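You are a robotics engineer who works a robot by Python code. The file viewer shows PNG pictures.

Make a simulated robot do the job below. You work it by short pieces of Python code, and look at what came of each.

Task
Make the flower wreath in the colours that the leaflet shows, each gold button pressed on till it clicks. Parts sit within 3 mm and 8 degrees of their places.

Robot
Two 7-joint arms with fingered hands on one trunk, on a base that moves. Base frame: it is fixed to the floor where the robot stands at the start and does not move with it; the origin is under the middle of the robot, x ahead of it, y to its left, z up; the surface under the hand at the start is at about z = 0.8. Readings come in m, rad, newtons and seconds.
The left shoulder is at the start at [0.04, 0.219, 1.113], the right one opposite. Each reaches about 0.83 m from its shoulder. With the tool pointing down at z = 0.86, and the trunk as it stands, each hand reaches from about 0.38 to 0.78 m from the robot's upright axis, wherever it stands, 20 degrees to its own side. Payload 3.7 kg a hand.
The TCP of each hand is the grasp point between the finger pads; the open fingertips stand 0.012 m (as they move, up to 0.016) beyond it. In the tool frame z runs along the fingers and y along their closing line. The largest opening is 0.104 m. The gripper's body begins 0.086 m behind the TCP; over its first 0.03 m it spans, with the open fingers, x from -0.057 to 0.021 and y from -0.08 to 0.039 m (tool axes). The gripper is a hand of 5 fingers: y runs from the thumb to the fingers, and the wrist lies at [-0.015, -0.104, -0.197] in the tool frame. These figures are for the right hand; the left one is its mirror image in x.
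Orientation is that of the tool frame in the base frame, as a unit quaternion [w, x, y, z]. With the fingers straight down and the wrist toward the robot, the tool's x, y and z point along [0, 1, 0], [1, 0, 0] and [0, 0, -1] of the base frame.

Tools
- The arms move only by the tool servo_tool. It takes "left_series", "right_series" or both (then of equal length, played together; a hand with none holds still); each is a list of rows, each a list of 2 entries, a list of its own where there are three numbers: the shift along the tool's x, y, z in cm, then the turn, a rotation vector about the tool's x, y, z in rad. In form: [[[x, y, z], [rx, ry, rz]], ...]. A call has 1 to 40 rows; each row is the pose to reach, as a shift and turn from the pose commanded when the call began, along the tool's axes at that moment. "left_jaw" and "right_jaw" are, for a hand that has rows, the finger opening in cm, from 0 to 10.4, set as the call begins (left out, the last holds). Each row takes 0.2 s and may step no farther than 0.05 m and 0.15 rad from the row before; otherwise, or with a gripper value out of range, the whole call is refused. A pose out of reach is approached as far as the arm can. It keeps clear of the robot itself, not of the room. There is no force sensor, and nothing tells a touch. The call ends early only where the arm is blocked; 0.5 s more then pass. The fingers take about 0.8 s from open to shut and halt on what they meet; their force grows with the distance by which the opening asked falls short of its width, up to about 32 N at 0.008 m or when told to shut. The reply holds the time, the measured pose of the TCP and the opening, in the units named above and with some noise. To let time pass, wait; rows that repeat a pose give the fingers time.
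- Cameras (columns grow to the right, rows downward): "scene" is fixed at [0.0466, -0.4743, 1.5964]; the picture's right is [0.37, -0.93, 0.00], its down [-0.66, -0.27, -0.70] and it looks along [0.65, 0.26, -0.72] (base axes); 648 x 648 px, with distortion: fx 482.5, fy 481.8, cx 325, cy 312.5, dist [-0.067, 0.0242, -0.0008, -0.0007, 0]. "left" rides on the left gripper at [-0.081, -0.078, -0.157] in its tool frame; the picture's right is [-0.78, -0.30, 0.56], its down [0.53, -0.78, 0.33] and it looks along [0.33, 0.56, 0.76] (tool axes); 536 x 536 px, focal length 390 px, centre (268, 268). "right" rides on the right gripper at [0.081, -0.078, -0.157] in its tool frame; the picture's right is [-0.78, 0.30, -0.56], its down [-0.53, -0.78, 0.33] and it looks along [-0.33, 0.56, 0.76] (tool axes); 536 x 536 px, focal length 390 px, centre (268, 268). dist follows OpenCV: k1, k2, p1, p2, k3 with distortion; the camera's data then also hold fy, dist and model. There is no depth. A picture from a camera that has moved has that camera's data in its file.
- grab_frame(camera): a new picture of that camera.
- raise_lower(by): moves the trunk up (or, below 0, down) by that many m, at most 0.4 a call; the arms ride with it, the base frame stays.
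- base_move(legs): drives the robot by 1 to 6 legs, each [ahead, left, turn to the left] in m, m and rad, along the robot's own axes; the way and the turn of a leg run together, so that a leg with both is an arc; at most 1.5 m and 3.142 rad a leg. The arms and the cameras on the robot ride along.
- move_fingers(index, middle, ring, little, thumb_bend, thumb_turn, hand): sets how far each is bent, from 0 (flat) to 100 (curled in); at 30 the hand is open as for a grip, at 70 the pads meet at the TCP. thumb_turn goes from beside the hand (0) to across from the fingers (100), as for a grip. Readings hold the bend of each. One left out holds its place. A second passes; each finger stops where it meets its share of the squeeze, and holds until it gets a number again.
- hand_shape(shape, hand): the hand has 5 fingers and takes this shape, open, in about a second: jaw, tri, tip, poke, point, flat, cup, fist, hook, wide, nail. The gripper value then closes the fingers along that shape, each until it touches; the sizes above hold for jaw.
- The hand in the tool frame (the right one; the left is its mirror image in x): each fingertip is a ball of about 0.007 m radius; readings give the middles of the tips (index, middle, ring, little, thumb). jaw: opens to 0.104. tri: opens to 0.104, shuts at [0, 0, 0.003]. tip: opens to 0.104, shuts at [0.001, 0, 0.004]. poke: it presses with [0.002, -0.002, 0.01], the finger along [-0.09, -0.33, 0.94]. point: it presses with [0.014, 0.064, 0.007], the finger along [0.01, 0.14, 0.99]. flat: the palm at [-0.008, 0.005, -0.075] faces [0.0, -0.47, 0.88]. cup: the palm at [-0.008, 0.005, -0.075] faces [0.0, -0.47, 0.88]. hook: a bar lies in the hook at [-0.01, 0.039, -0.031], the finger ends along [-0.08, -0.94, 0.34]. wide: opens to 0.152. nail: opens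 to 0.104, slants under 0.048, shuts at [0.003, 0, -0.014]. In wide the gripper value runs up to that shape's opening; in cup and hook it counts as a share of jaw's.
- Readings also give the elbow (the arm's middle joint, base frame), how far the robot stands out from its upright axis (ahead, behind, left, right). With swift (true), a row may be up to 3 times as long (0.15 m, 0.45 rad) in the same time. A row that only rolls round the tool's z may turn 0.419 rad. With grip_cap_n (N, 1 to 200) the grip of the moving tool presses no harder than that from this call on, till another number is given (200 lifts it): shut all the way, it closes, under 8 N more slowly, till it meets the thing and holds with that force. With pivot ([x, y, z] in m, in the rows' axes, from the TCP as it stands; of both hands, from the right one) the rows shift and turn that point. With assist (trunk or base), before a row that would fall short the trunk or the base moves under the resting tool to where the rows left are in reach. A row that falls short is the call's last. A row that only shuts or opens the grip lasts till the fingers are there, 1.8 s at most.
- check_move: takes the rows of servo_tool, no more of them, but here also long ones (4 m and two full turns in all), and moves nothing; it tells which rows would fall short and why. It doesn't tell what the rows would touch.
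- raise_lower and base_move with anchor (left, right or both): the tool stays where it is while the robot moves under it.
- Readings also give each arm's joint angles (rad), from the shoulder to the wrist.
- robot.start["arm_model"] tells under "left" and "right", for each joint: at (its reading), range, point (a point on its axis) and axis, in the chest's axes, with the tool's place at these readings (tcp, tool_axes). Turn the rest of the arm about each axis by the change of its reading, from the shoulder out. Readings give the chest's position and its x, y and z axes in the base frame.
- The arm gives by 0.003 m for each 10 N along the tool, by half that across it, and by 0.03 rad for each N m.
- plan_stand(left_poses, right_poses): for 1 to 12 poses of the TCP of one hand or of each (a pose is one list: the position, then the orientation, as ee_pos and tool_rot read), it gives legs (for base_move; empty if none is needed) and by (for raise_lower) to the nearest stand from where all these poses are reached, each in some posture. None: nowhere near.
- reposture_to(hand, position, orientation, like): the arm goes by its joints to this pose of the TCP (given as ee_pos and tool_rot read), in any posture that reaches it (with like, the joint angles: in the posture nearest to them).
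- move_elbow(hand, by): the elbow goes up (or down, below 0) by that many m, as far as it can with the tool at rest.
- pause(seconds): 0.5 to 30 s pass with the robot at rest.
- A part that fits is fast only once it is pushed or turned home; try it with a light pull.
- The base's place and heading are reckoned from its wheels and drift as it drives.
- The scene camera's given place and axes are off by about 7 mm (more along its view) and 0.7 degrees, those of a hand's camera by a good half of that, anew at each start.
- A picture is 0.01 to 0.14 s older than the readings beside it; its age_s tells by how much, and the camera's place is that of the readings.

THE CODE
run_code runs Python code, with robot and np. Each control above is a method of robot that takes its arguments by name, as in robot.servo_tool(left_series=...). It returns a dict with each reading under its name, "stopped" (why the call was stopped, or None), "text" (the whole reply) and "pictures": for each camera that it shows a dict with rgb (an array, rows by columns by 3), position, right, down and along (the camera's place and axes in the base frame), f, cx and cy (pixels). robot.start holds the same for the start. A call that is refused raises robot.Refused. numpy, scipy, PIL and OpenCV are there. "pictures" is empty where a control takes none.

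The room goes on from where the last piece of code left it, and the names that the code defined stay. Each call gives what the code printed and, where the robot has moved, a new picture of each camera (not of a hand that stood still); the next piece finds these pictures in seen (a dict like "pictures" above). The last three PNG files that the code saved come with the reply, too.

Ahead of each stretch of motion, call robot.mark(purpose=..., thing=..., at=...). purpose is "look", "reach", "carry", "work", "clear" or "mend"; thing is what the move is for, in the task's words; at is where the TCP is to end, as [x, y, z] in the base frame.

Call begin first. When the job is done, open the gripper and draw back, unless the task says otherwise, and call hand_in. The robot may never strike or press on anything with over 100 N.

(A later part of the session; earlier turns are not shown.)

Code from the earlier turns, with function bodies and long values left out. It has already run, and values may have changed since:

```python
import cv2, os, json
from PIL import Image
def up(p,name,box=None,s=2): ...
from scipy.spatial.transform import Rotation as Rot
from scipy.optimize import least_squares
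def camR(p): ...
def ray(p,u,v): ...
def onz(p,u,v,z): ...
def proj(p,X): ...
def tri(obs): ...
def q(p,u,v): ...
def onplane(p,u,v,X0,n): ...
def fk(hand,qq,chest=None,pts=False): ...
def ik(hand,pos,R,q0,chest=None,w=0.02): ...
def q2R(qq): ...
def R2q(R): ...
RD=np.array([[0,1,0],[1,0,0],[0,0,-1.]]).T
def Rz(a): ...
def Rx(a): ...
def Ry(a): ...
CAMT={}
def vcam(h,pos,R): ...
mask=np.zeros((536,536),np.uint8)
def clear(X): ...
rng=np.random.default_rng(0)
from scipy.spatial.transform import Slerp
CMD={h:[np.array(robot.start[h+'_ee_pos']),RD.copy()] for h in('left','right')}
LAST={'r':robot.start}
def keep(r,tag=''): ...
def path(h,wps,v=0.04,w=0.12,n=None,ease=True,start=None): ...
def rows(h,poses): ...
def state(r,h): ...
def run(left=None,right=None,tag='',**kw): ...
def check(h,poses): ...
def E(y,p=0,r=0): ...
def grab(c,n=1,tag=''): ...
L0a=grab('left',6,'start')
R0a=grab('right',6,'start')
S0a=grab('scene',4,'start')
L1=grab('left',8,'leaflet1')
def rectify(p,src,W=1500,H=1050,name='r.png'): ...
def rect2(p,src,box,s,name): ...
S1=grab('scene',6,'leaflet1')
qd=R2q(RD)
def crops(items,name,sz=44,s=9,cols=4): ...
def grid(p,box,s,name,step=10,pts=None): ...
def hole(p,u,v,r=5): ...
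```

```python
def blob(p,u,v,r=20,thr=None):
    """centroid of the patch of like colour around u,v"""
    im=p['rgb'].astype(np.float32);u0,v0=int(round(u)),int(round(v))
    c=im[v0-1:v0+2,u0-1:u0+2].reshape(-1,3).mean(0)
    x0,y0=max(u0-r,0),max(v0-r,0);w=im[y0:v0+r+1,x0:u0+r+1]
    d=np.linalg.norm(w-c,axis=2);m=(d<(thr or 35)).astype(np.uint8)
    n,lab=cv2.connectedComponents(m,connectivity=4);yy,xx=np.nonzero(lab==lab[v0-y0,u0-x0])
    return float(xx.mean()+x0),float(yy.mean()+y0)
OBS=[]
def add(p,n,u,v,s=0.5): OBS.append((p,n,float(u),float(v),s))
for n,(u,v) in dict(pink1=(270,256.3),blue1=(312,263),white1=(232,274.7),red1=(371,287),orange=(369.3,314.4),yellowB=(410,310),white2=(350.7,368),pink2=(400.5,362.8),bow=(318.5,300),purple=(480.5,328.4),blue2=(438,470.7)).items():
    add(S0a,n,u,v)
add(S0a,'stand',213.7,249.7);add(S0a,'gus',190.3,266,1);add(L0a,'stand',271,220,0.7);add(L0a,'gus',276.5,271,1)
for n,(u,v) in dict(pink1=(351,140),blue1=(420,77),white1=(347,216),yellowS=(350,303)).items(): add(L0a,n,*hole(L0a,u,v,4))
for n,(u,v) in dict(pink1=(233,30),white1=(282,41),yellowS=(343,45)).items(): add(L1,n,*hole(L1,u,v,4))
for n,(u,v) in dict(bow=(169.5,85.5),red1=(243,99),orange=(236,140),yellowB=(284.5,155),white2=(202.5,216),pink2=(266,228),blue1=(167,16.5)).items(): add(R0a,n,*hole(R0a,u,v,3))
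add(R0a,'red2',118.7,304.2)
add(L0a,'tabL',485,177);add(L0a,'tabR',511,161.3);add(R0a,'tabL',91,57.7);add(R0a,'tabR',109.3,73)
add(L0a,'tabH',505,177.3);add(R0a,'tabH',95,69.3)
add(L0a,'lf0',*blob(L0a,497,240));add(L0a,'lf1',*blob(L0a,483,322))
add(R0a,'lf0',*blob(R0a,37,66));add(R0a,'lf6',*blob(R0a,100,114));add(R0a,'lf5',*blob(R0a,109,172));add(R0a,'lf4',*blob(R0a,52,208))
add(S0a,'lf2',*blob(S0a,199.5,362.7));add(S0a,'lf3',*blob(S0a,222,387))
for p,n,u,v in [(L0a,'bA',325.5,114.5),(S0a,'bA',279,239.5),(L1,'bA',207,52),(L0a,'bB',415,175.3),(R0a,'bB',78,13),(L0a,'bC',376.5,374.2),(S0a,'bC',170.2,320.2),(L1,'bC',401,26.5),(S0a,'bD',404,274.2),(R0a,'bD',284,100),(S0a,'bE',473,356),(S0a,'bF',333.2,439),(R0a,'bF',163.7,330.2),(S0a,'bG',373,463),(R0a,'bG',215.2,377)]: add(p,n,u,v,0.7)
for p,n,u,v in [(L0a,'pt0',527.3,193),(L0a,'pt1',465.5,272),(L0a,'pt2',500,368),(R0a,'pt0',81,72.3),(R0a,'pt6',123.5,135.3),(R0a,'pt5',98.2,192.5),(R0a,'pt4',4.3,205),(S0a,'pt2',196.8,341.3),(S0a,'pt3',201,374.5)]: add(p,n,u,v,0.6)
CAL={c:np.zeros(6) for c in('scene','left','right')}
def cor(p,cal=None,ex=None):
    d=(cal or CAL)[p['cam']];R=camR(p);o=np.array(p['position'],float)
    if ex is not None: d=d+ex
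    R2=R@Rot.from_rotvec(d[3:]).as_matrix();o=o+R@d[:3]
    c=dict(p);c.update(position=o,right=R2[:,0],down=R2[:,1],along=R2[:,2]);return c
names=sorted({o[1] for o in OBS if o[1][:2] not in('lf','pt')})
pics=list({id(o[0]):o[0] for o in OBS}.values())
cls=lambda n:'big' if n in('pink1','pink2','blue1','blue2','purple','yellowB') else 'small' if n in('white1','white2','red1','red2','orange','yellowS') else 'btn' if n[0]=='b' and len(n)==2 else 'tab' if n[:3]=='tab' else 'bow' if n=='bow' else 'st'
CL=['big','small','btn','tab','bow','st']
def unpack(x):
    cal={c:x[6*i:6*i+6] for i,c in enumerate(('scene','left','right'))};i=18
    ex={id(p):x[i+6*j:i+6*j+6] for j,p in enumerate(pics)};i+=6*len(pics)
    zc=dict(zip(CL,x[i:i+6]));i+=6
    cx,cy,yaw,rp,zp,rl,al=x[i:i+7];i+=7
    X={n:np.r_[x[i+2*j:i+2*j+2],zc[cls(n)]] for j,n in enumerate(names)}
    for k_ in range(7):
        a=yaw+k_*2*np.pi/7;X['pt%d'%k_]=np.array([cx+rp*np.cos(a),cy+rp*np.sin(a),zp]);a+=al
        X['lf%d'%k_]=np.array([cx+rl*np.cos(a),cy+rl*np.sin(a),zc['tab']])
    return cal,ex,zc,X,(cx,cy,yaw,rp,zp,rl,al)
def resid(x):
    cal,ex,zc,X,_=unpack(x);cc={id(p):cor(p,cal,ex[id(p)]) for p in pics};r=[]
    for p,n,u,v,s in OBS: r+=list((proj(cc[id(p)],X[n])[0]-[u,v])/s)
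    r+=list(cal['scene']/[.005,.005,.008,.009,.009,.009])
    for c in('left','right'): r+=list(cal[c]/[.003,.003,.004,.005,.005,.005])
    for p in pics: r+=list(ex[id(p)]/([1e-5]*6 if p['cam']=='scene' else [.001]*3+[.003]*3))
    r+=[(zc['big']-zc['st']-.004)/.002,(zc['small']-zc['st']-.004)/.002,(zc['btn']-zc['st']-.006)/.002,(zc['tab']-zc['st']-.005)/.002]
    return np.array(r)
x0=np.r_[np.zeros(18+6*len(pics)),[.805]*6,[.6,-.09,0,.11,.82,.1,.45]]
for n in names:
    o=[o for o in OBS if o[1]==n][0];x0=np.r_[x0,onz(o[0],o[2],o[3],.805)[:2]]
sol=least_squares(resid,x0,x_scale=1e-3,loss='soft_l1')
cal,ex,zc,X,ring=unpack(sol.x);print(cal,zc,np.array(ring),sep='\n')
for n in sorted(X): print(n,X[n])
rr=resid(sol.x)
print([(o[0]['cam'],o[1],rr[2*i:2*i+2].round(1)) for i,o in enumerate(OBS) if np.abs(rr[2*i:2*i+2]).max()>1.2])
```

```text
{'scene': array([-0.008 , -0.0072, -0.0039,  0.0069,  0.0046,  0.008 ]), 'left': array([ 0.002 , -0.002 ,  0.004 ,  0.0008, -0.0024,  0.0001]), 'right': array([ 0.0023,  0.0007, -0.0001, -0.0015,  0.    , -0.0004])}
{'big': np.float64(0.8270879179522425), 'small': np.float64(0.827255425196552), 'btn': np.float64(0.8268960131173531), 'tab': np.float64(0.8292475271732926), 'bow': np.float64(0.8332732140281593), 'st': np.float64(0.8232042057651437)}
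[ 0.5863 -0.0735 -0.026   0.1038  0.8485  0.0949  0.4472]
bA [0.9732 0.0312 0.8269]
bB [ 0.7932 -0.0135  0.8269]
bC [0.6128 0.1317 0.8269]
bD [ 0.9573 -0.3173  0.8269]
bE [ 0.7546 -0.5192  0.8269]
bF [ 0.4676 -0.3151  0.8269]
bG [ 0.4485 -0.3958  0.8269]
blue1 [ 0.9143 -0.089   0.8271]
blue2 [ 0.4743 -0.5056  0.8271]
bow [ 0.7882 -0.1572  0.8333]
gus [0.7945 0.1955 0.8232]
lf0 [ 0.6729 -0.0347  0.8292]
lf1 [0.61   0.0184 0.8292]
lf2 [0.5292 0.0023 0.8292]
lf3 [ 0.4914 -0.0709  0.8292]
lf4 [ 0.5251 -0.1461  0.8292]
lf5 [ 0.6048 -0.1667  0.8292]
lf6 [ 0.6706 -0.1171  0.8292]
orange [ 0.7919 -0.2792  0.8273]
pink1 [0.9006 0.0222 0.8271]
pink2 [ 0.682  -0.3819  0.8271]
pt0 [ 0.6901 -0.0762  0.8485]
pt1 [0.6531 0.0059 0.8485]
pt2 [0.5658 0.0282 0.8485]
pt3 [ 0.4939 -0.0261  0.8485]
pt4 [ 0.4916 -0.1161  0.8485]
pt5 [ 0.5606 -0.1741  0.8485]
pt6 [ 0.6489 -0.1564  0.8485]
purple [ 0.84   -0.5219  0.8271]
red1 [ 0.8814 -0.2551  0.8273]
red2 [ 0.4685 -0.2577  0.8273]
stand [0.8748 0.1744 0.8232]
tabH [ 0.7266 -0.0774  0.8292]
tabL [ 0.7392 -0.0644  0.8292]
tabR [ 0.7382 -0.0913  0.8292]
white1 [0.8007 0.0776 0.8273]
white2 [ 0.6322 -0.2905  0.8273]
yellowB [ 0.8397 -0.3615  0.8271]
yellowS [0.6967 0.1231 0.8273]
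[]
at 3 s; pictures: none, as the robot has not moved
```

```python
CAL.update(cal);X0=dict(X);ZT=0.823
Sc=cor(S0a)
print('table edge',[onz(Sc,u,v,ZT-.003).round(3) for u,v in[(505.5,544.5),(542,302.5),(100,389),(200,433),(400,506)]])
print('mat',[onz(Sc,u,v,ZT).round(3) for u,v in[(511.5,297.5),(463,522),(15,343.5)]])
grid(S0a,(480,260,648,520),6,'a.png')
def toChest(pos,R,st):
    x,y,th,dz=st;Q=Rz(-th);return Q@(np.array(pos)-[x,y,dz]),Q@R
def elbowsol(hand,pos,R):
    """all-elbow analytic scan: returns list of (q, elbow) in the chest frame at start height"""
    out=[]
    for q0 in SEEDS[hand]:
        qq,e1,e2=ik(hand,pos,R,q0,w=0.005)
        if e1<0.001 and e2<0.01: out.append(qq)
    return out
qr=np.array(robot.start['right_joint angles'])
for st in [(0.115,-0.08,40,-0.05),(0.115,-0.05,45,-0.05),(0.115,-0.12,35,-0.05)]:
    sh=np.array([st[0],st[1],1.112+st[3]])+Rz(st[2])@[0.04,-0.219,0];print(st,sh)
    print({n:round(float(np.linalg.norm((X0[n]-sh)[:2])),2) for n in X0 if n[:2] not in('lf','ta','gu','st')})
```

```text
table edge [array([ 0.392, -0.633,  0.82 ]), array([ 0.985, -0.647,  0.82 ]), array([0.403, 0.16 , 0.82 ]), array([ 0.392, -0.08 ,  0.82 ]), array([ 0.394, -0.461,  0.82 ])]
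mat [array([ 0.972, -0.576,  0.823]), array([ 0.403, -0.563,  0.823]), array([0.429, 0.416, 0.823])]
(0.115, -0.08, 40, -0.05) [ 0.2864 -0.2221  1.062 ]
{'bA': 0.73, 'bB': 0.55, 'bC': 0.48, 'bD': 0.68, 'bE': 0.55, 'bF': 0.2, 'bG': 0.24, 'blue1': 0.64, 'blue2': 0.34, 'bow': 0.51, 'orange': 0.51, 'pink1': 0.66, 'pink2': 0.43, 'purple': 0.63, 'red1': 0.6, 'red2': 0.19, 'white1': 0.6, 'white2': 0.35, 'yellowB': 0.57, 'yellowS': 0.54, 'pt0': 0.43, 'pt1': 0.43, 'pt2': 0.38, 'pt3': 0.29, 'pt4': 0.23, 'pt5': 0.28, 'pt6': 0.37}
(0.115, -0.05, 45, -0.05) [ 0.2981 -0.1766  1.062 ]
{'bA': 0.71, 'bB': 0.52, 'bC': 0.44, 'bD': 0.67, 'bE': 0.57, 'bF': 0.22, 'bG': 0.27, 'blue1': 0.62, 'blue2': 0.37, 'bow': 0.49, 'orange': 0.5, 'pink1': 0.63, 'pink2': 0.44, 'purple': 0.64, 'red1': 0.59, 'red2': 0.19, 'white1': 0.56, 'white2': 0.35, 'yellowB': 0.57, 'yellowS': 0.5, 'pt0': 0.4, 'pt1': 0.4, 'pt2': 0.34, 'pt3': 0.25, 'pt4': 0.2, 'pt5': 0.26, 'pt6': 0.35}
(0.115, -0.12, 35, -0.05) [ 0.2734 -0.2765  1.062 ]
{'bA': 0.76, 'bB': 0.58, 'bC': 0.53, 'bD': 0.69, 'bE': 0.54, 'bF': 0.2, 'bG': 0.21, 'blue1': 0.67, 'blue2': 0.3, 'bow': 0.53, 'orange': 0.52, 'pink1': 0.69, 'pink2': 0.42, 'purple': 0.62, 'red1': 0.61, 'red2': 0.2, 'white1': 0.64, 'white2': 0.36, 'yellowB': 0.57, 'yellowS': 0.58, 'pt0': 0.46, 'pt1': 0.47, 'pt2': 0.42, 'pt3': 0.33, 'pt4': 0.27, 'pt5': 0.3, 'pt6': 0.39}
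at 3 s; pictures: a.png
```

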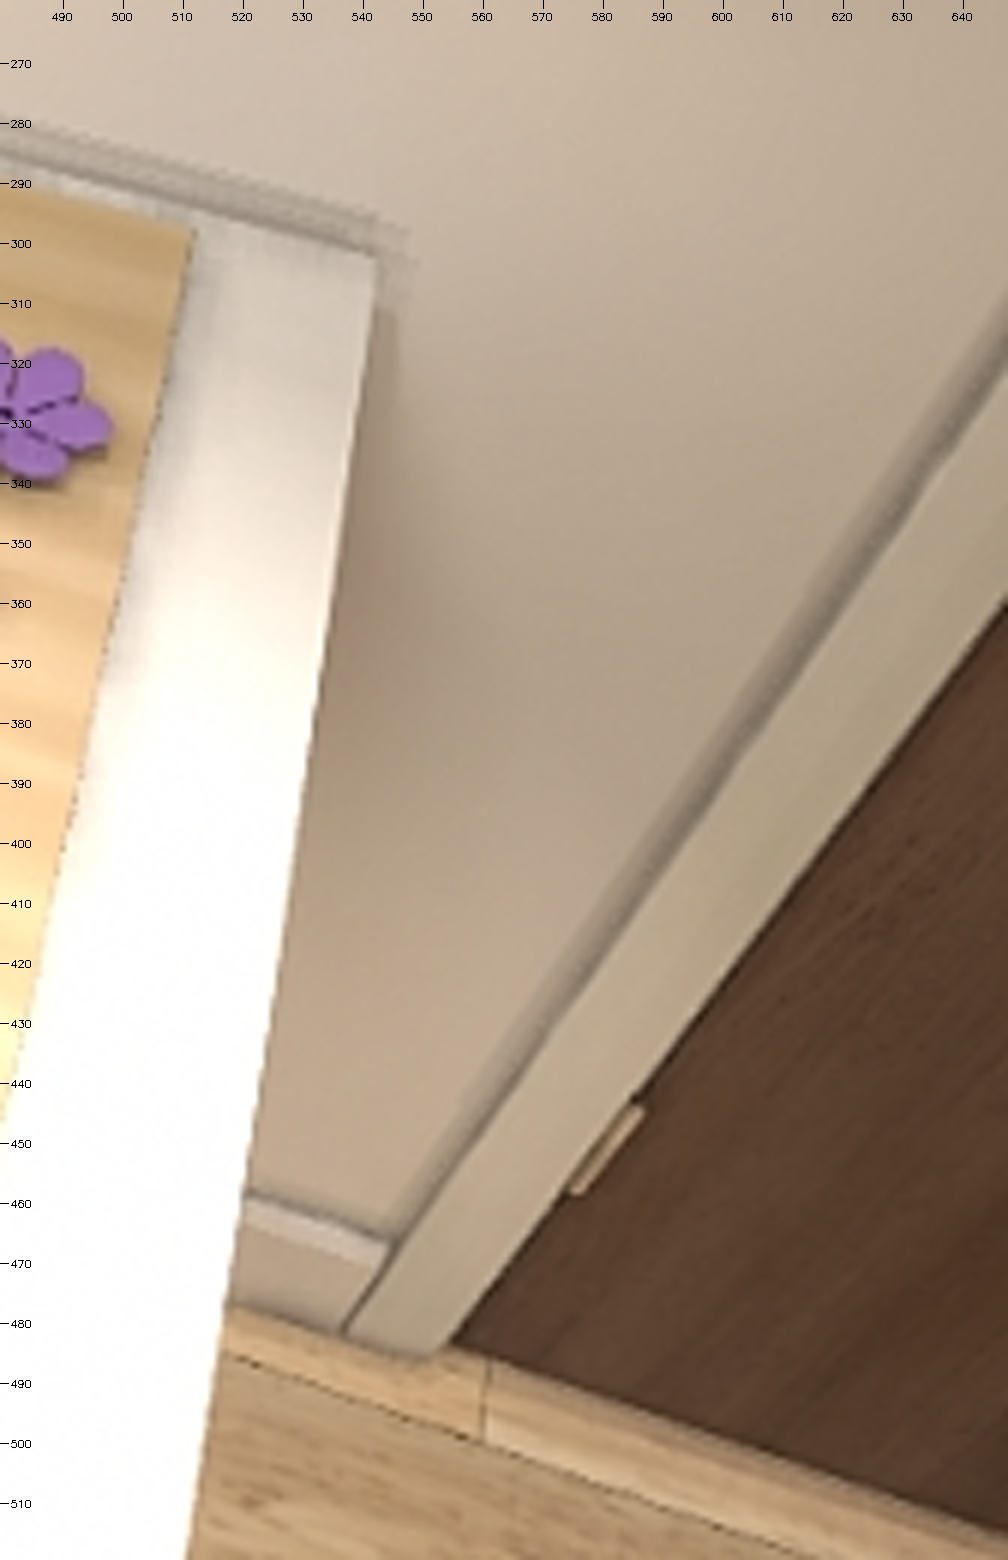

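```python
print('skirt',onz(Sc,528,479,0),onz(Sc,520,476.5,0),'door',onz(Sc,600,497,0))
Rc=cor(R0a)
w1=onz(Rc,139.5,71,.836);w2=onz(Rc,195.5,104.5,.836);print(w1,w2,np.linalg.norm(w1-w2),np.degrees(np.arctan2(*(w1-w2)[1::-1])))
w1=onz(Sc,299.7,299,.836);w2=onz(Sc,337.5,304,.836);print(w1,w2,np.linalg.norm(w1-w2),np.degrees(np.arctan2(*(w1-w2)[1::-1])))
def virt(st,seq,hand='right',show=True):
    ps=[toChest(p,R,st) for p,R in seq]
    r=robot.check_move(**{hand+'_series':rows(hand,ps)})
    if show: print(r['text'].split('\n'+hand+' fingertips')[0])
    return r
st=(0.115,-0.08,40,0.0)
r=virt(st,[([0.6,-0.2,0.95],E(20)),([0.90,0.022,0.835],E(20)),([0.566,0.028,0.84],E(20)),([0.49,-0.116,0.84],E(20)),([0.47,-0.258,0.835],E(20))])
print(r.keys())
```

```text
skirt [ 1.0112 -0.8546  0.    ] [ 1.0109 -0.8267 -0.    ] door [ 1.0302 -1.0988  0.    ]
[ 0.7696 -0.1168  0.836 ] [ 0.788  -0.2004  0.836 ] 0.0855852515045296 102.43652058533554
[ 0.7731 -0.1166  0.836 ] [ 0.7892 -0.2035  0.836 ] 0.08842589279804916 100.47925701187135
right hand would fall short: row 4, 5 (row 4: joint 4 at its end (1 is at the shoulder); short by 0.104 m and 0.0 rad; the last pose is in reach with the trunk moved by -0.3 m; with assist the robot looks for a place from which the rows are in reach)
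dict_keys(['stopped', 'text', 'right hand would fall short', 'right fingertips at the last pose, as now bent (base frame)', 'pictures'])
at 3 s; pictures: scene
```

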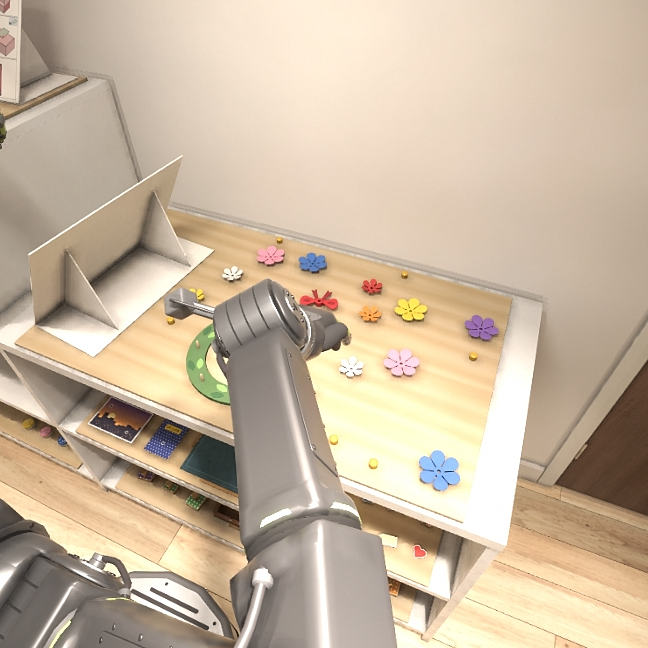

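```python
for q4 in(0.035,0.2,0.4,0.6,1.0,2.0,2.3,2.51):
    qq=qr.copy();qq[3]=q4;p,R,pts=fk('right',qq,pts=True);print(q4,np.linalg.norm(pts[5]-pts[1]).round(4),(R.T@(pts[5]-p)).round(4))
p,R,pts=fk('right',qr,pts=True);print(pts)
TG={n:X0[n] for n in X0 if n[:2] not in('lf','ta','gu','st')}
WO=np.array([-0.015,-0.105,-0.197])
def yawok(st,pos,lo=0.27,hi=0.595):
    sh=np.array([st[0],st[1],1.112+st[3]])+Rz(st[2])@[0.04,-0.219,0]
    return [y for y in range(-90,151,15) if lo<np.linalg.norm(np.array([pos[0],pos[1],0.835])+E(y)@WO-sh)<hi]
for st in [(0.115,-0.08,40,0.12),(0.11,-0.15,15,0.0)]:
    print(st)
    for n in TG: print('  ',n,yawok(st,TG[n]))
```

```text
0.035 0.6106 [-0.015  -0.1045 -0.1973]
0.2 0.611 [-0.015  -0.1045 -0.1973]
0.4 0.6058 [-0.015  -0.1045 -0.1973]
0.6 0.5946 [-0.015  -0.1045 -0.1973]
1.0 0.5546 [-0.015  -0.1045 -0.1973]
2.0 0.3638 [-0.015  -0.1045 -0.1973]
2.3 0.2866 [-0.015  -0.1045 -0.1973]
2.51 0.2287 [-0.015  -0.1045 -0.1973]
[[ 0.0407 -0.1503  1.1126]
 [ 0.0407 -0.2188  1.1126]
 [ 0.0336 -0.2946  1.1698]
 [ 0.0355 -0.4685  1.3093]
 [ 0.1215 -0.4267  1.3146]
 [ 0.2843 -0.3134  1.2975]
 [ 0.3176 -0.3133  1.2536]]
(0.115, -0.08, 40, 0.12)
   bA []
   bB [-75, -60, -45, -30, -15, 0, 15, 30, 45, 60, 75, 90, 105]
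   bC [-90, -75, -60, -45, -30, -15, 0, 15, 30, 45, 60, 75, 90, 105, 120, 135, 150]
   bD []
   bE [-90, -75, -60, -45, -30, -15, 0, 15, 30, 45]
   bF [30, 45, 60, 75, 90, 105, 120, 135, 150]
   bG [0, 15, 30, 45, 60, 75, 90, 105, 120, 135, 150]
   blue1 [-30, -15, 0, 15, 30]
   blue2 [-90, -75, -60, -45, -30, -15, 0, 15, 30, 45, 60, 75, 90, 105, 120, 135, 150]
   bow [-90, -75, -60, -45, -30, -15, 0, 15, 30, 45, 60, 75, 90, 105]
   orange [-90, -75, -60, -45, -30, -15, 0, 15, 30, 45, 60, 75, 90]
   pink1 [0, 15, 30]
   pink2 [-90, -75, -60, -45, -30, -15, 0, 15, 30, 45, 60, 75, 90, 105, 120, 135, 150]
   purple [-75, -60, -45, -30, -15, 0]
   red1 [-75, -60, -45, -30, -15, 0, 15, 30, 45]
   red2 [60, 75, 90, 105, 120, 135, 150]
   white1 [-30, -15, 0, 15, 30, 45, 60, 75]
   white2 [-90, -75, -60, -45, -30, -15, 0, 15, 30, 45, 60, 75, 90, 105, 120, 135, 150]
   yellowB [-90, -75, -60, -45, -30, -15, 0, 15, 30, 45]
   yellowS [-60, -45, -30, -15, 0, 15, 30, 45, 60, 75, 90, 105, 120]
   pt0 [-90, -75, -60, -45, -30, -15, 0, 15, 30, 45, 60, 75, 90, 105, 120, 135, 150]
   pt1 [-90, -75, -60, -45, -30, -15, 0, 15, 30, 45, 60, 75, 90, 105, 120, 135, 150]
   pt2 [-90, -75, -60, -45, -30, -15, 0, 15, 30, 45, 60, 75, 90, 105, 120, 135, 150]
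   pt3 [-90, -75, -60, -45, -30, -15, 0, 15, 45, 60, 75, 90, 105, 120, 135, 150]
   pt4 [-90, -75, -60, -45, 75, 90, 105, 120, 135, 150]
   pt5 [-90, -75, -60, -45, -30, 30, 45, 60, 75, 90, 105, 120, 135, 150]
   pt6 [-90, -75, -60, -45, -30, -15, 0, 15, 30, 45, 60, 75, 90, 105, 120, 135, 150]
(0.11, -0.15, 15, 0.0)
   bA []
   bB [0, 15, 30, 45]
   bC [-15, 0, 15, 30, 45, 60, 75, 90]
   bD []
   bE [-90, -75, -60, -45, -30, -15, 0, 15, 30, 45, 60]
   bF [-90, -75, 75, 90, 105, 120, 135, 150]
   bG [75, 90, 105, 120, 135, 150]
   blue1 []
   blue2 [-90, 15, 30, 45, 60, 75, 90, 105, 120, 135, 150]
   bow [-60, -45, -30, -15, 0, 15, 30, 45, 60, 75]
   orange [-75, -60, -45, -30, -15, 0, 15, 30, 45, 60, 75]
   pink1 []
   pink2 [-90, -75, -60, -45, -30, -15, 0, 15, 30, 45, 60, 75, 90, 105, 120, 135, 150]
   purple [-60, -45, -30, -15, 0, 15]
   red1 [-15, 0, 15]
   red2 [-90, -75, -60, 90, 105, 120, 135, 150]
   white1 []
   white2 [-90, -75, -60, -45, -30, -15, 0, 15, 30, 45, 60, 75, 90, 105, 120, 135, 150]
   yellowB [-60, -45, -30, -15, 0, 15, 30, 45]
   yellowS [15, 30, 45, 60]
   pt0 [-75, -60, -45, -30, -15, 0, 15, 30, 45, 60, 75, 90, 105, 120]
   pt1 [-60, -45, -30, -15, 0, 15, 30, 45, 60, 75, 90, 105, 120]
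   pt2 [-75, -60, -45, -30, -15, 0, 15, 30, 45, 60, 75, 90, 105, 120, 135, 150]
   pt3 [-90, -75, -60, -45, -30, -15, 0, 15, 30, 45, 60, 75, 90, 105, 120, 135, 150]
   pt4 [-90, -75, -60, -45, -30, -15, 0, 15, 30, 45, 60, 75, 90, 105, 120, 135, 150]
   pt5 [-90, -75, -60, -45, -30, -15, 0, 15, 30, 45, 60, 75, 90, 105, 120, 135, 150]
   pt6 [-90, -75, -60, -45, -30, -15, 0, 15, 30, 45, 60, 75, 90, 105, 120, 135, 150]
at 3 s; pictures: none, as the robot has not moved
```

```python
ringpts=np.array([[0.5863+0.135*np.cos(a),-0.0735+0.135*np.sin(a),0.84] for a in np.linspace(0,6.28,16)])
hp=np.array([[x,y,z] for x in(-0.024,0.058) for y in(-0.068,0,0.074) for z in(-0.129,-0.06,0.012)]+[[-0.1,-0.09,-0.157],[0.015,-0.104,-0.197]])
def boxd(X,lo,hi): return np.linalg.norm(np.maximum(np.maximum(np.array(lo)-X,X-np.array(hi)),0),axis=1)
def clear2(X):
    return np.min([boxd(X,[.385,-.7,0],[1.1,.5,.825]),boxd(X,[.38,.48,0],[1.1,1.5,1.19]),boxd(X,[.45,.18,0],[1,.43,1.08]),boxd(X,[.33,-.6,.8],[1,.07,1.25]),boxd(X,[.42,0,.8],[1,.18,1.2])],0)
res=[];ql=np.array(LAST['r']['left_joint angles'])
for it in range(150000):
    R=Rz(rng.uniform(-110,30))@Ry(rng.uniform(-70,30))@Rx(rng.uniform(-60,60))@RD
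    cp=np.array([rng.uniform(.15,.5),rng.uniform(.05,.4),rng.uniform(.95,1.3)])
    M=R@CAMT['left'][1];Xc=(ringpts-cp)@M
    if Xc[:,2].min()<0.05: continue
    uv=Xc[:,:2]/Xc[:,2:]*390.5+268
    if not((uv>8).all() and (uv<528).all()): continue
    ui=uv.astype(int)
    if mask[ui[:,1],ui[:,0]].any(): continue
    pos=cp-R@CAMT['left'][0]
    if clear2(pos+hp@R.T).min()<0.045: continue
    res.append((np.linalg.norm(cp-[.586,-.073,.84]),pos,R,cp))
res.sort(key=lambda a:a[0]);print(len(res))
N1=(0.09,-0.095,17,-0.04);FS=(0.095,-0.10,48,-0.04)
for d,pos,R,cp in res[:25]:
    o=[]
    for st in(N1,FS):
        pc,Rc_=toChest(pos,R,st);qq,e1,e2=ik('left',pc,Rc_,ql);o.append((round(e1,3),qq.round(1)))
    print(round(d,3),pos.round(3),cp.round(3),Rot.from_matrix(R@RD.T).as_euler('ZYX',degrees=True).round(0),o)
```

```text
707
0.515 [0.262 0.119 0.863] [0.184 0.19  1.026] [ 14.   7. -58.] [(np.float64(0.025), array([ 1.7,  1.9, -2.3,  2.5,  2.3, -0.3, -0.1])), (np.float64(0.0), array([ 1. ,  1.1, -1.4,  2.3,  1.6, -0.5,  0.8]))]
0.522 [0.29 0.16 0.93] [0.246 0.217 1.111] [ -7.   9. -44.] [(np.float64(0.0), array([ 1.7,  1.7, -1.7,  2.4,  2.1, -0.9,  0.5])), (np.float64(0.0), array([ 1.4,  0.8, -1.3,  2. ,  2. , -1. ,  0.4]))]
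0.523 [0.278 0.117 0.901] [0.176 0.167 1.058] [ 18.  -2. -54.] [(np.float64(0.041), array([ 1.8,  1.9, -2.3,  2.5,  2.3, -0.4, -0.1])), (np.float64(0.0), array([ 0.7,  1. , -1. ,  2.4,  1.3, -0.7,  1. ]))]
0.529 [0.289 0.177 0.92 ] [0.151 0.141 1.051] [-13. -19.  -6.] [(np.float64(0.044), array([ 1.9,  1.9, -1.9,  2.5,  1.9, -0.8, -0.2])), (np.float64(0.0), array([ 1.1,  1. , -1. ,  2.4,  1.3, -0.9,  0.4]))]
0.534 [0.257 0.158 0.854] [0.175 0.217 1.02 ] [  6.   1. -50.] [(np.float64(0.01), array([ 1.7,  2. , -2.2,  2.5,  2.1, -0.5, -0.1])), (np.float64(0.0), array([ 1.2,  1.1, -1.5,  2.2,  1.9, -0.6,  0.3]))]
0.545 [0.263 0.178 0.902] [0.187 0.212 1.078] [ -4.  -0. -37.] [(np.float64(0.012), array([ 1.8,  1.9, -1.9,  2.5,  2. , -0.8,  0.2])), (np.float64(0.0), array([ 1.3,  1. , -1.4,  2.2,  1.9, -0.9,  0.3]))]
0.545 [0.235 0.136 0.908] [0.159 0.162 1.085] [  7.   2. -39.] [(np.float64(0.046), array([ 1.8,  2. , -2. ,  2.5,  2.1, -0.8,  0.2])), (np.float64(0.0), array([ 1.3,  1.1, -1.4,  2.5,  1.6, -0.8,  0.8]))]
0.548 [0.28  0.179 0.958] [0.248 0.237 1.14 ] [ -6.  12. -46.] [(np.float64(0.0), array([ 1.8,  1.7, -1.6,  2.4,  2.2, -1. ,  0.5])), (np.float64(0.0), array([ 1.5,  0.9, -1.3,  2. ,  2.1, -1.1,  0.4]))]
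0.55 [0.295 0.151 0.956] [0.197 0.2   1.117] [ 27.   5. -58.] [(np.float64(0.041), array([ 0.2,  0.3,  0.7,  2.5,  1.6, -2. ,  1. ])), (np.float64(0.0), array([ 0.4,  0.5, -0.3,  2.4,  1.3, -1.5,  1.1]))]
0.55 [0.298 0.206 0.928] [0.175 0.205 1.079] [-15. -14. -17.] [(np.float64(0.011), array([ 1.9,  1.9, -1.8,  2.5,  1.9, -0.8, -0.1])), (np.float64(0.0), array([ 1.3,  1. , -1.2,  2.2,  1.8, -0.9,  0. ]))]
0.552 [0.29  0.139 0.945] [0.164 0.184 1.086] [ 13. -13. -52.] [(np.float64(0.036), array([ 0.1,  0.1,  0.8,  2.5,  1.6, -2. ,  0.5])), (np.float64(0.0), array([ 1.1,  1.1, -1.3,  2.4,  1.6, -0.4,  0.7]))]
0.553 [0.258 0.131 0.97 ] [0.192 0.16  1.15 ] [  8.   5. -40.] [(np.float64(0.041), array([ 1.9,  1.7, -1.6,  2.5,  2.1, -1. ,  0.7])), (np.float64(0.0), array([ 1.5,  1. , -1.3,  2.4,  1.8, -0.9,  0.9]))]
0.554 [0.259 0.185 0.89 ] [0.205 0.264 1.058] [ -8.   4. -51.] [(np.float64(0.0), array([ 1.7,  1.9, -1.9,  2.4,  2.3, -0.8, -0. ])), (np.float64(0.0), array([ 1.2,  1. , -1.4,  2. ,  2.2, -1. ,  0.1]))]
0.558 [0.279 0.184 0.981] [0.186 0.162 1.151] [-11.  -3. -15.] [(np.float64(0.019), array([ 2. ,  1.7, -1.5,  2.5,  2. , -1.2,  0.4])), (np.float64(0.0), array([ 1.5,  0.9, -1.2,  2.2,  1.8, -1.1,  0.4]))]
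0.558 [0.262 0.177 0.932] [0.193 0.218 1.109] [ 10.   5. -45.] [(np.float64(0.02), array([ 1.8,  2. , -1.8,  2.5,  2.1, -0.9,  0.4])), (np.float64(0.0), array([ 1.4,  1.1, -1.4,  2.3,  1.9, -0.8,  0.6]))]
0.558 [0.294 0.189 0.958] [0.238 0.25  1.134] [ 11.  11. -51.] [(np.float64(0.001), array([ 1.8,  1.9, -1.7,  2.5,  2.1, -0.9,  0.7])), (np.float64(0.0), array([ 1.5,  1. , -1.4,  2.1,  2. , -0.9,  0.7]))]
0.559 [0.3   0.165 1.01 ] [0.214 0.163 1.184] [ -7.  -3. -24.] [(np.float64(0.009), array([ 0.7,  0.8,  0.2,  2.5,  1.8, -1.9,  0.9])), (np.float64(0.0), array([ 1.5,  0.8, -1.1,  2.1,  1.8, -1.1,  0.6]))]
0.562 [0.237 0.152 0.924] [0.208 0.27  1.075] [-26.  -0. -60.] [(np.float64(0.0), array([ 1.6,  1.7, -1.9,  2.3,  2.6, -1. , -0.3])), (np.float64(0.0), array([ 1.2,  0.9, -1.4,  1.9,  2.5, -1.2, -0.1]))]
0.562 [0.287 0.201 0.929] [0.151 0.201 1.068] [-21. -18. -12.] [(np.float64(0.016), array([ 1.9,  1.9, -1.8,  2.5,  2. , -0.8, -0.3])), (np.float64(0.0), array([ 1.3,  1. , -1.2,  2.2,  1.8, -0.8, -0.1]))]
0.562 [0.281 0.147 1.002] [0.213 0.172 1.183] [ 15.   6. -42.] [(np.float64(0.03), array([ 2. ,  1.7, -1.5,  2.5,  2.1, -1.1,  1. ])), (np.float64(0.0), array([ 1.5,  1. , -1.2,  2.3,  1.8, -1. ,  1.1]))]
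0.563 [0.276 0.168 0.951] [0.153 0.176 1.101] [ -6. -16. -27.] [(np.float64(0.032), array([ 1.9,  1.9, -1.8,  2.5,  2.1, -0.8, -0. ])), (np.float64(0.0), array([ 1.3,  1.1, -1.3,  2.3,  1.7, -0.7,  0.3]))]
0.564 [0.29  0.17  0.972] [0.232 0.246 1.142] [ -1.   6. -53.] [(np.float64(0.0), array([ 1.8,  1.8, -1.7,  2.4,  2.2, -0.9,  0.5])), (np.float64(0.0), array([ 1.4,  0.9, -1.3,  2. ,  2.2, -0.9,  0.4]))]
0.564 [0.286 0.182 0.945] [0.206 0.244 1.111] [ 20.   8. -56.] [(np.float64(0.018), array([ 1.8,  2. , -1.8,  2.5,  2.1, -0.7,  0.6])), (np.float64(0.0), array([ 1.4,  1.1, -1.4,  2.2,  1.9, -0.6,  0.8]))]
0.564 [0.296 0.232 0.881] [0.17  0.26  1.025] [-23. -18. -20.] [(np.float64(0.0), array([ 1.8,  1.9, -2. ,  2.3,  2.1, -0.7, -0.5])), (np.float64(0.0), array([ 1.1,  1. , -1.2,  2. ,  2. , -0.9, -0.5]))]
0.564 [0.244 0.13  0.971] [0.204 0.213 1.142] [ 27.  27. -59.] [(np.float64(0.048), array([ 1.8,  1.9, -1.7,  2.5,  2.2, -1. ,  1.1])), (np.float64(0.0), array([ 1.6,  1.2, -1.5,  2.4,  1.9, -0.8,  1.4]))]
at 3 s; pictures: none, as the robot has not moved
```

```python
N1=(0.09,-0.095,17,0.0)
best=[]
for d,pos,R,cp in res[:250]:
    pc,Rc_=toChest(pos,R,N1);qq,e1,e2=ik('left',pc,Rc_,ql)
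    if e1<0.001 and qq[3]<2.25: best.append((d,pos,R));print(round(d,3),pos.round(3),cp.round(3),Rot.from_matrix(R@RD.T).as_euler('ZYX',degrees=True).round(0),qq.round(1),fk('left',qq,pts=True)[2][3])
    if len(best)>9: break
```

```text
0.572 [0.301 0.216 0.976] [0.262 0.276 1.157] [ -6.  10. -46.] [ 1.7  1.7 -1.7  2.2  2.2 -1.   0.3] [0.0145 0.5361 1.1063]
0.574 [0.251 0.179 0.929] [0.215 0.292 1.083] [-32.  -5. -53.] [ 1.5  1.6 -1.9  2.2  2.6 -1.  -0.6] [0.0346 0.5371 1.1066]
0.574 [0.271 0.225 0.913] [0.198 0.27  1.087] [-41.  -3. -24.] [ 1.6  1.7 -1.8  2.2  2.2 -1.1 -0.5] [0.028  0.5369 1.1073]
0.576 [0.242 0.2   0.837] [0.154 0.276 0.992] [-35. -13. -32.] [ 1.6  1.7 -2.2  2.2  2.4 -0.8 -1. ] [0.0023 0.5346 1.1   ]
0.582 [0.204 0.182 0.838] [0.156 0.287 0.994] [-36.  -8. -47.] [ 1.4  1.7 -2.1  2.1  2.5 -0.9 -1. ] [0.0196 0.5364 1.1043]
0.585 [0.255 0.205 0.858] [0.207 0.352 0.975] [-35. -20. -59.] [ 0.3  1.4 -0.9  1.8  2.8 -1.2 -1.1] [0.0704 0.5309 1.0567]
0.588 [0.255 0.223 0.88 ] [0.175 0.295 1.042] [-11.  -5. -46.] [ 1.8  1.9 -2.2  2.2  2.4 -0.8 -0.5] [-0.0493  0.5229  1.0838]
0.591 [0.329 0.219 0.928] [0.183 0.341 0.966] [-101.  -18.   40.] [ 0.1  0.4  0.5  2.2  1.9 -2.  -1.5] [0.0952 0.3587 0.8318]
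0.592 [0.257 0.196 0.916] [0.199 0.321 1.053] [-29. -13. -55.] [ 1.5  1.7 -2.   2.1  2.8 -1.  -0.9] [0.0305 0.537  1.1052]
0.592 [0.289 0.248 0.905] [0.166 0.288 1.05 ] [-48. -13.  -7.] [ 1.7  1.8 -1.9  2.2  2.2 -0.9 -0.9] [-0.0037  0.5337  1.0976]
at 3 s; pictures: none, as the robot has not moved
```

```python
pc,Rc_=toChest([0.30,0.216,0.976],E(-6,10,-46),N1)
Rm=Slerp([0,1],Rot.from_matrix([CMD['left'][1],Rc_]))(0.45).as_matrix()
pl=path('left',[([0.385,0.32,1.17],Rm),(pc,Rc_)])
r=check('left',pl)
if 'every row' in r['text']:
    robot.mark(purpose='clear',thing='leaflet',at=pc.tolist())
    r=run(left=pl,tag='rest');print(r['stands out'],r['robot x, y, heading'])
```

```text
every row is in reach
left fingertips at the last pose, as now bent (base frame): [[0.342, 0.207, 0.968], [0.345, 0.218, 0.956], [0.35, 0.232, 0.946], [0.357, 0.255, 0.949], [0.237, 0.257, 0.985]]
left: pos [0.2897 0.2368 0.9761] err(mm) [-2.1  0.8  0.1] rot err(deg) [-0.17 -0.36  0.11] w 0.1036 q [1.66, 1.728, -1.625, 2.246, 2.234, -1.0, 0.274] elbow [0.0085, 0.5362, 1.1061]
t 6.3 stopped None chest [0.0003, 0.0013, 1.111]
[0.465, 0.376, 0.6, 0.548] [-0.002, 0.0023, -0.002]
at 6 s; pictures: scene, left
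```

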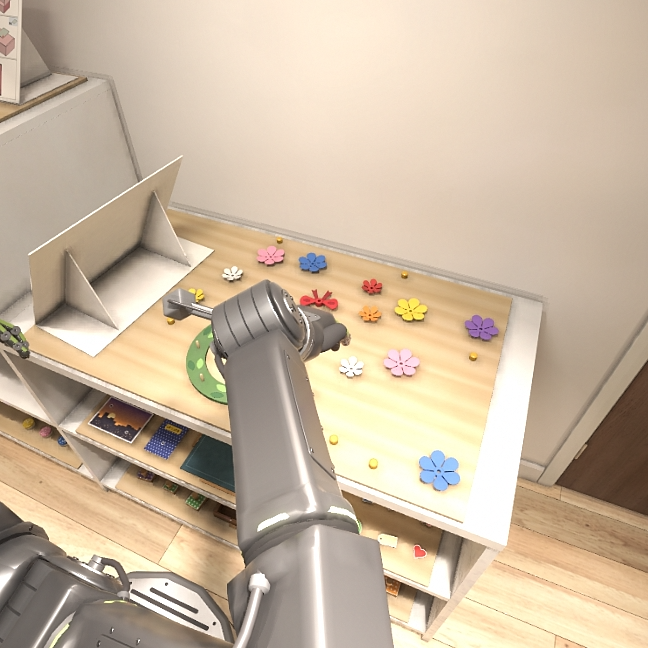

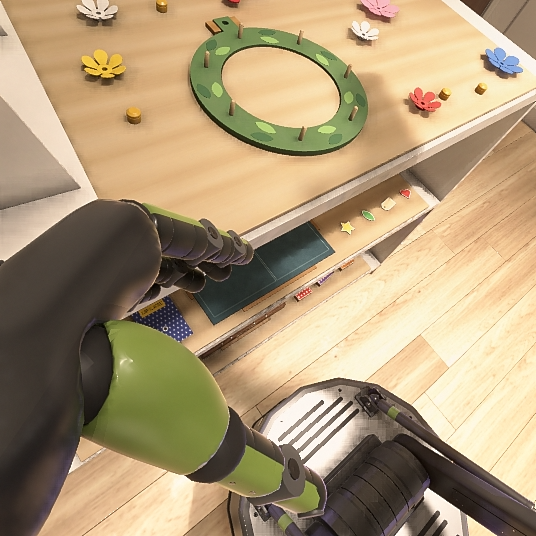

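```python
L2=grab('left',6,'rest')
Lc=cor(L2)
for z in(0.12,0.16,0.2): print(z,[(onz(Lc,u,v,z)[:2].round(3),np.linalg.norm(onz(Lc,u,v,z)[:2]).round(3)) for u,v in[(228,505),(258,420),(300,386),(338,378),(378,384),(415,402)]])
print('floor edge',onz(Lc,375,272,0),onz(Lc,80,470,0))
grid(L2,(180,10,380,165),8,'a.png');grid(L2,(60,0,200,140),8,'b.png');grid(L2,(340,0,536,130),8,'c.png')
```

```text
0.12 [(array([0.157, 0.218]), np.float64(0.269)), (array([0.259, 0.051]), np.float64(0.264)), (array([ 0.259, -0.094]), np.float64(0.275)), (array([ 0.21 , -0.198]), np.float64(0.289)), (array([ 0.128, -0.285]), np.float64(0.313)), (array([ 0.026, -0.341]), np.float64(0.342))]
0.16 [(array([0.162, 0.222]), np.float64(0.274)), (array([0.26 , 0.061]), np.float64(0.267)), (array([ 0.259, -0.079]), np.float64(0.271)), (array([ 0.213, -0.179]), np.float64(0.278)), (array([ 0.133, -0.263]), np.float64(0.295)), (array([ 0.036, -0.316]), np.float64(0.318))]
0.2 [(array([0.166, 0.225]), np.float64(0.279)), (array([0.26 , 0.071]), np.float64(0.27)), (array([ 0.259, -0.064]), np.float64(0.267)), (array([ 0.215, -0.16 ]), np.float64(0.268)), (array([ 0.139, -0.24 ]), np.float64(0.277)), (array([ 0.045, -0.291]), np.float64(0.295))]
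floor edge [ 0.4016 -0.6466  0.    ] [0.4332 0.4501 0.    ]
at 6 s; pictures: a.png, b.png, c.png
```

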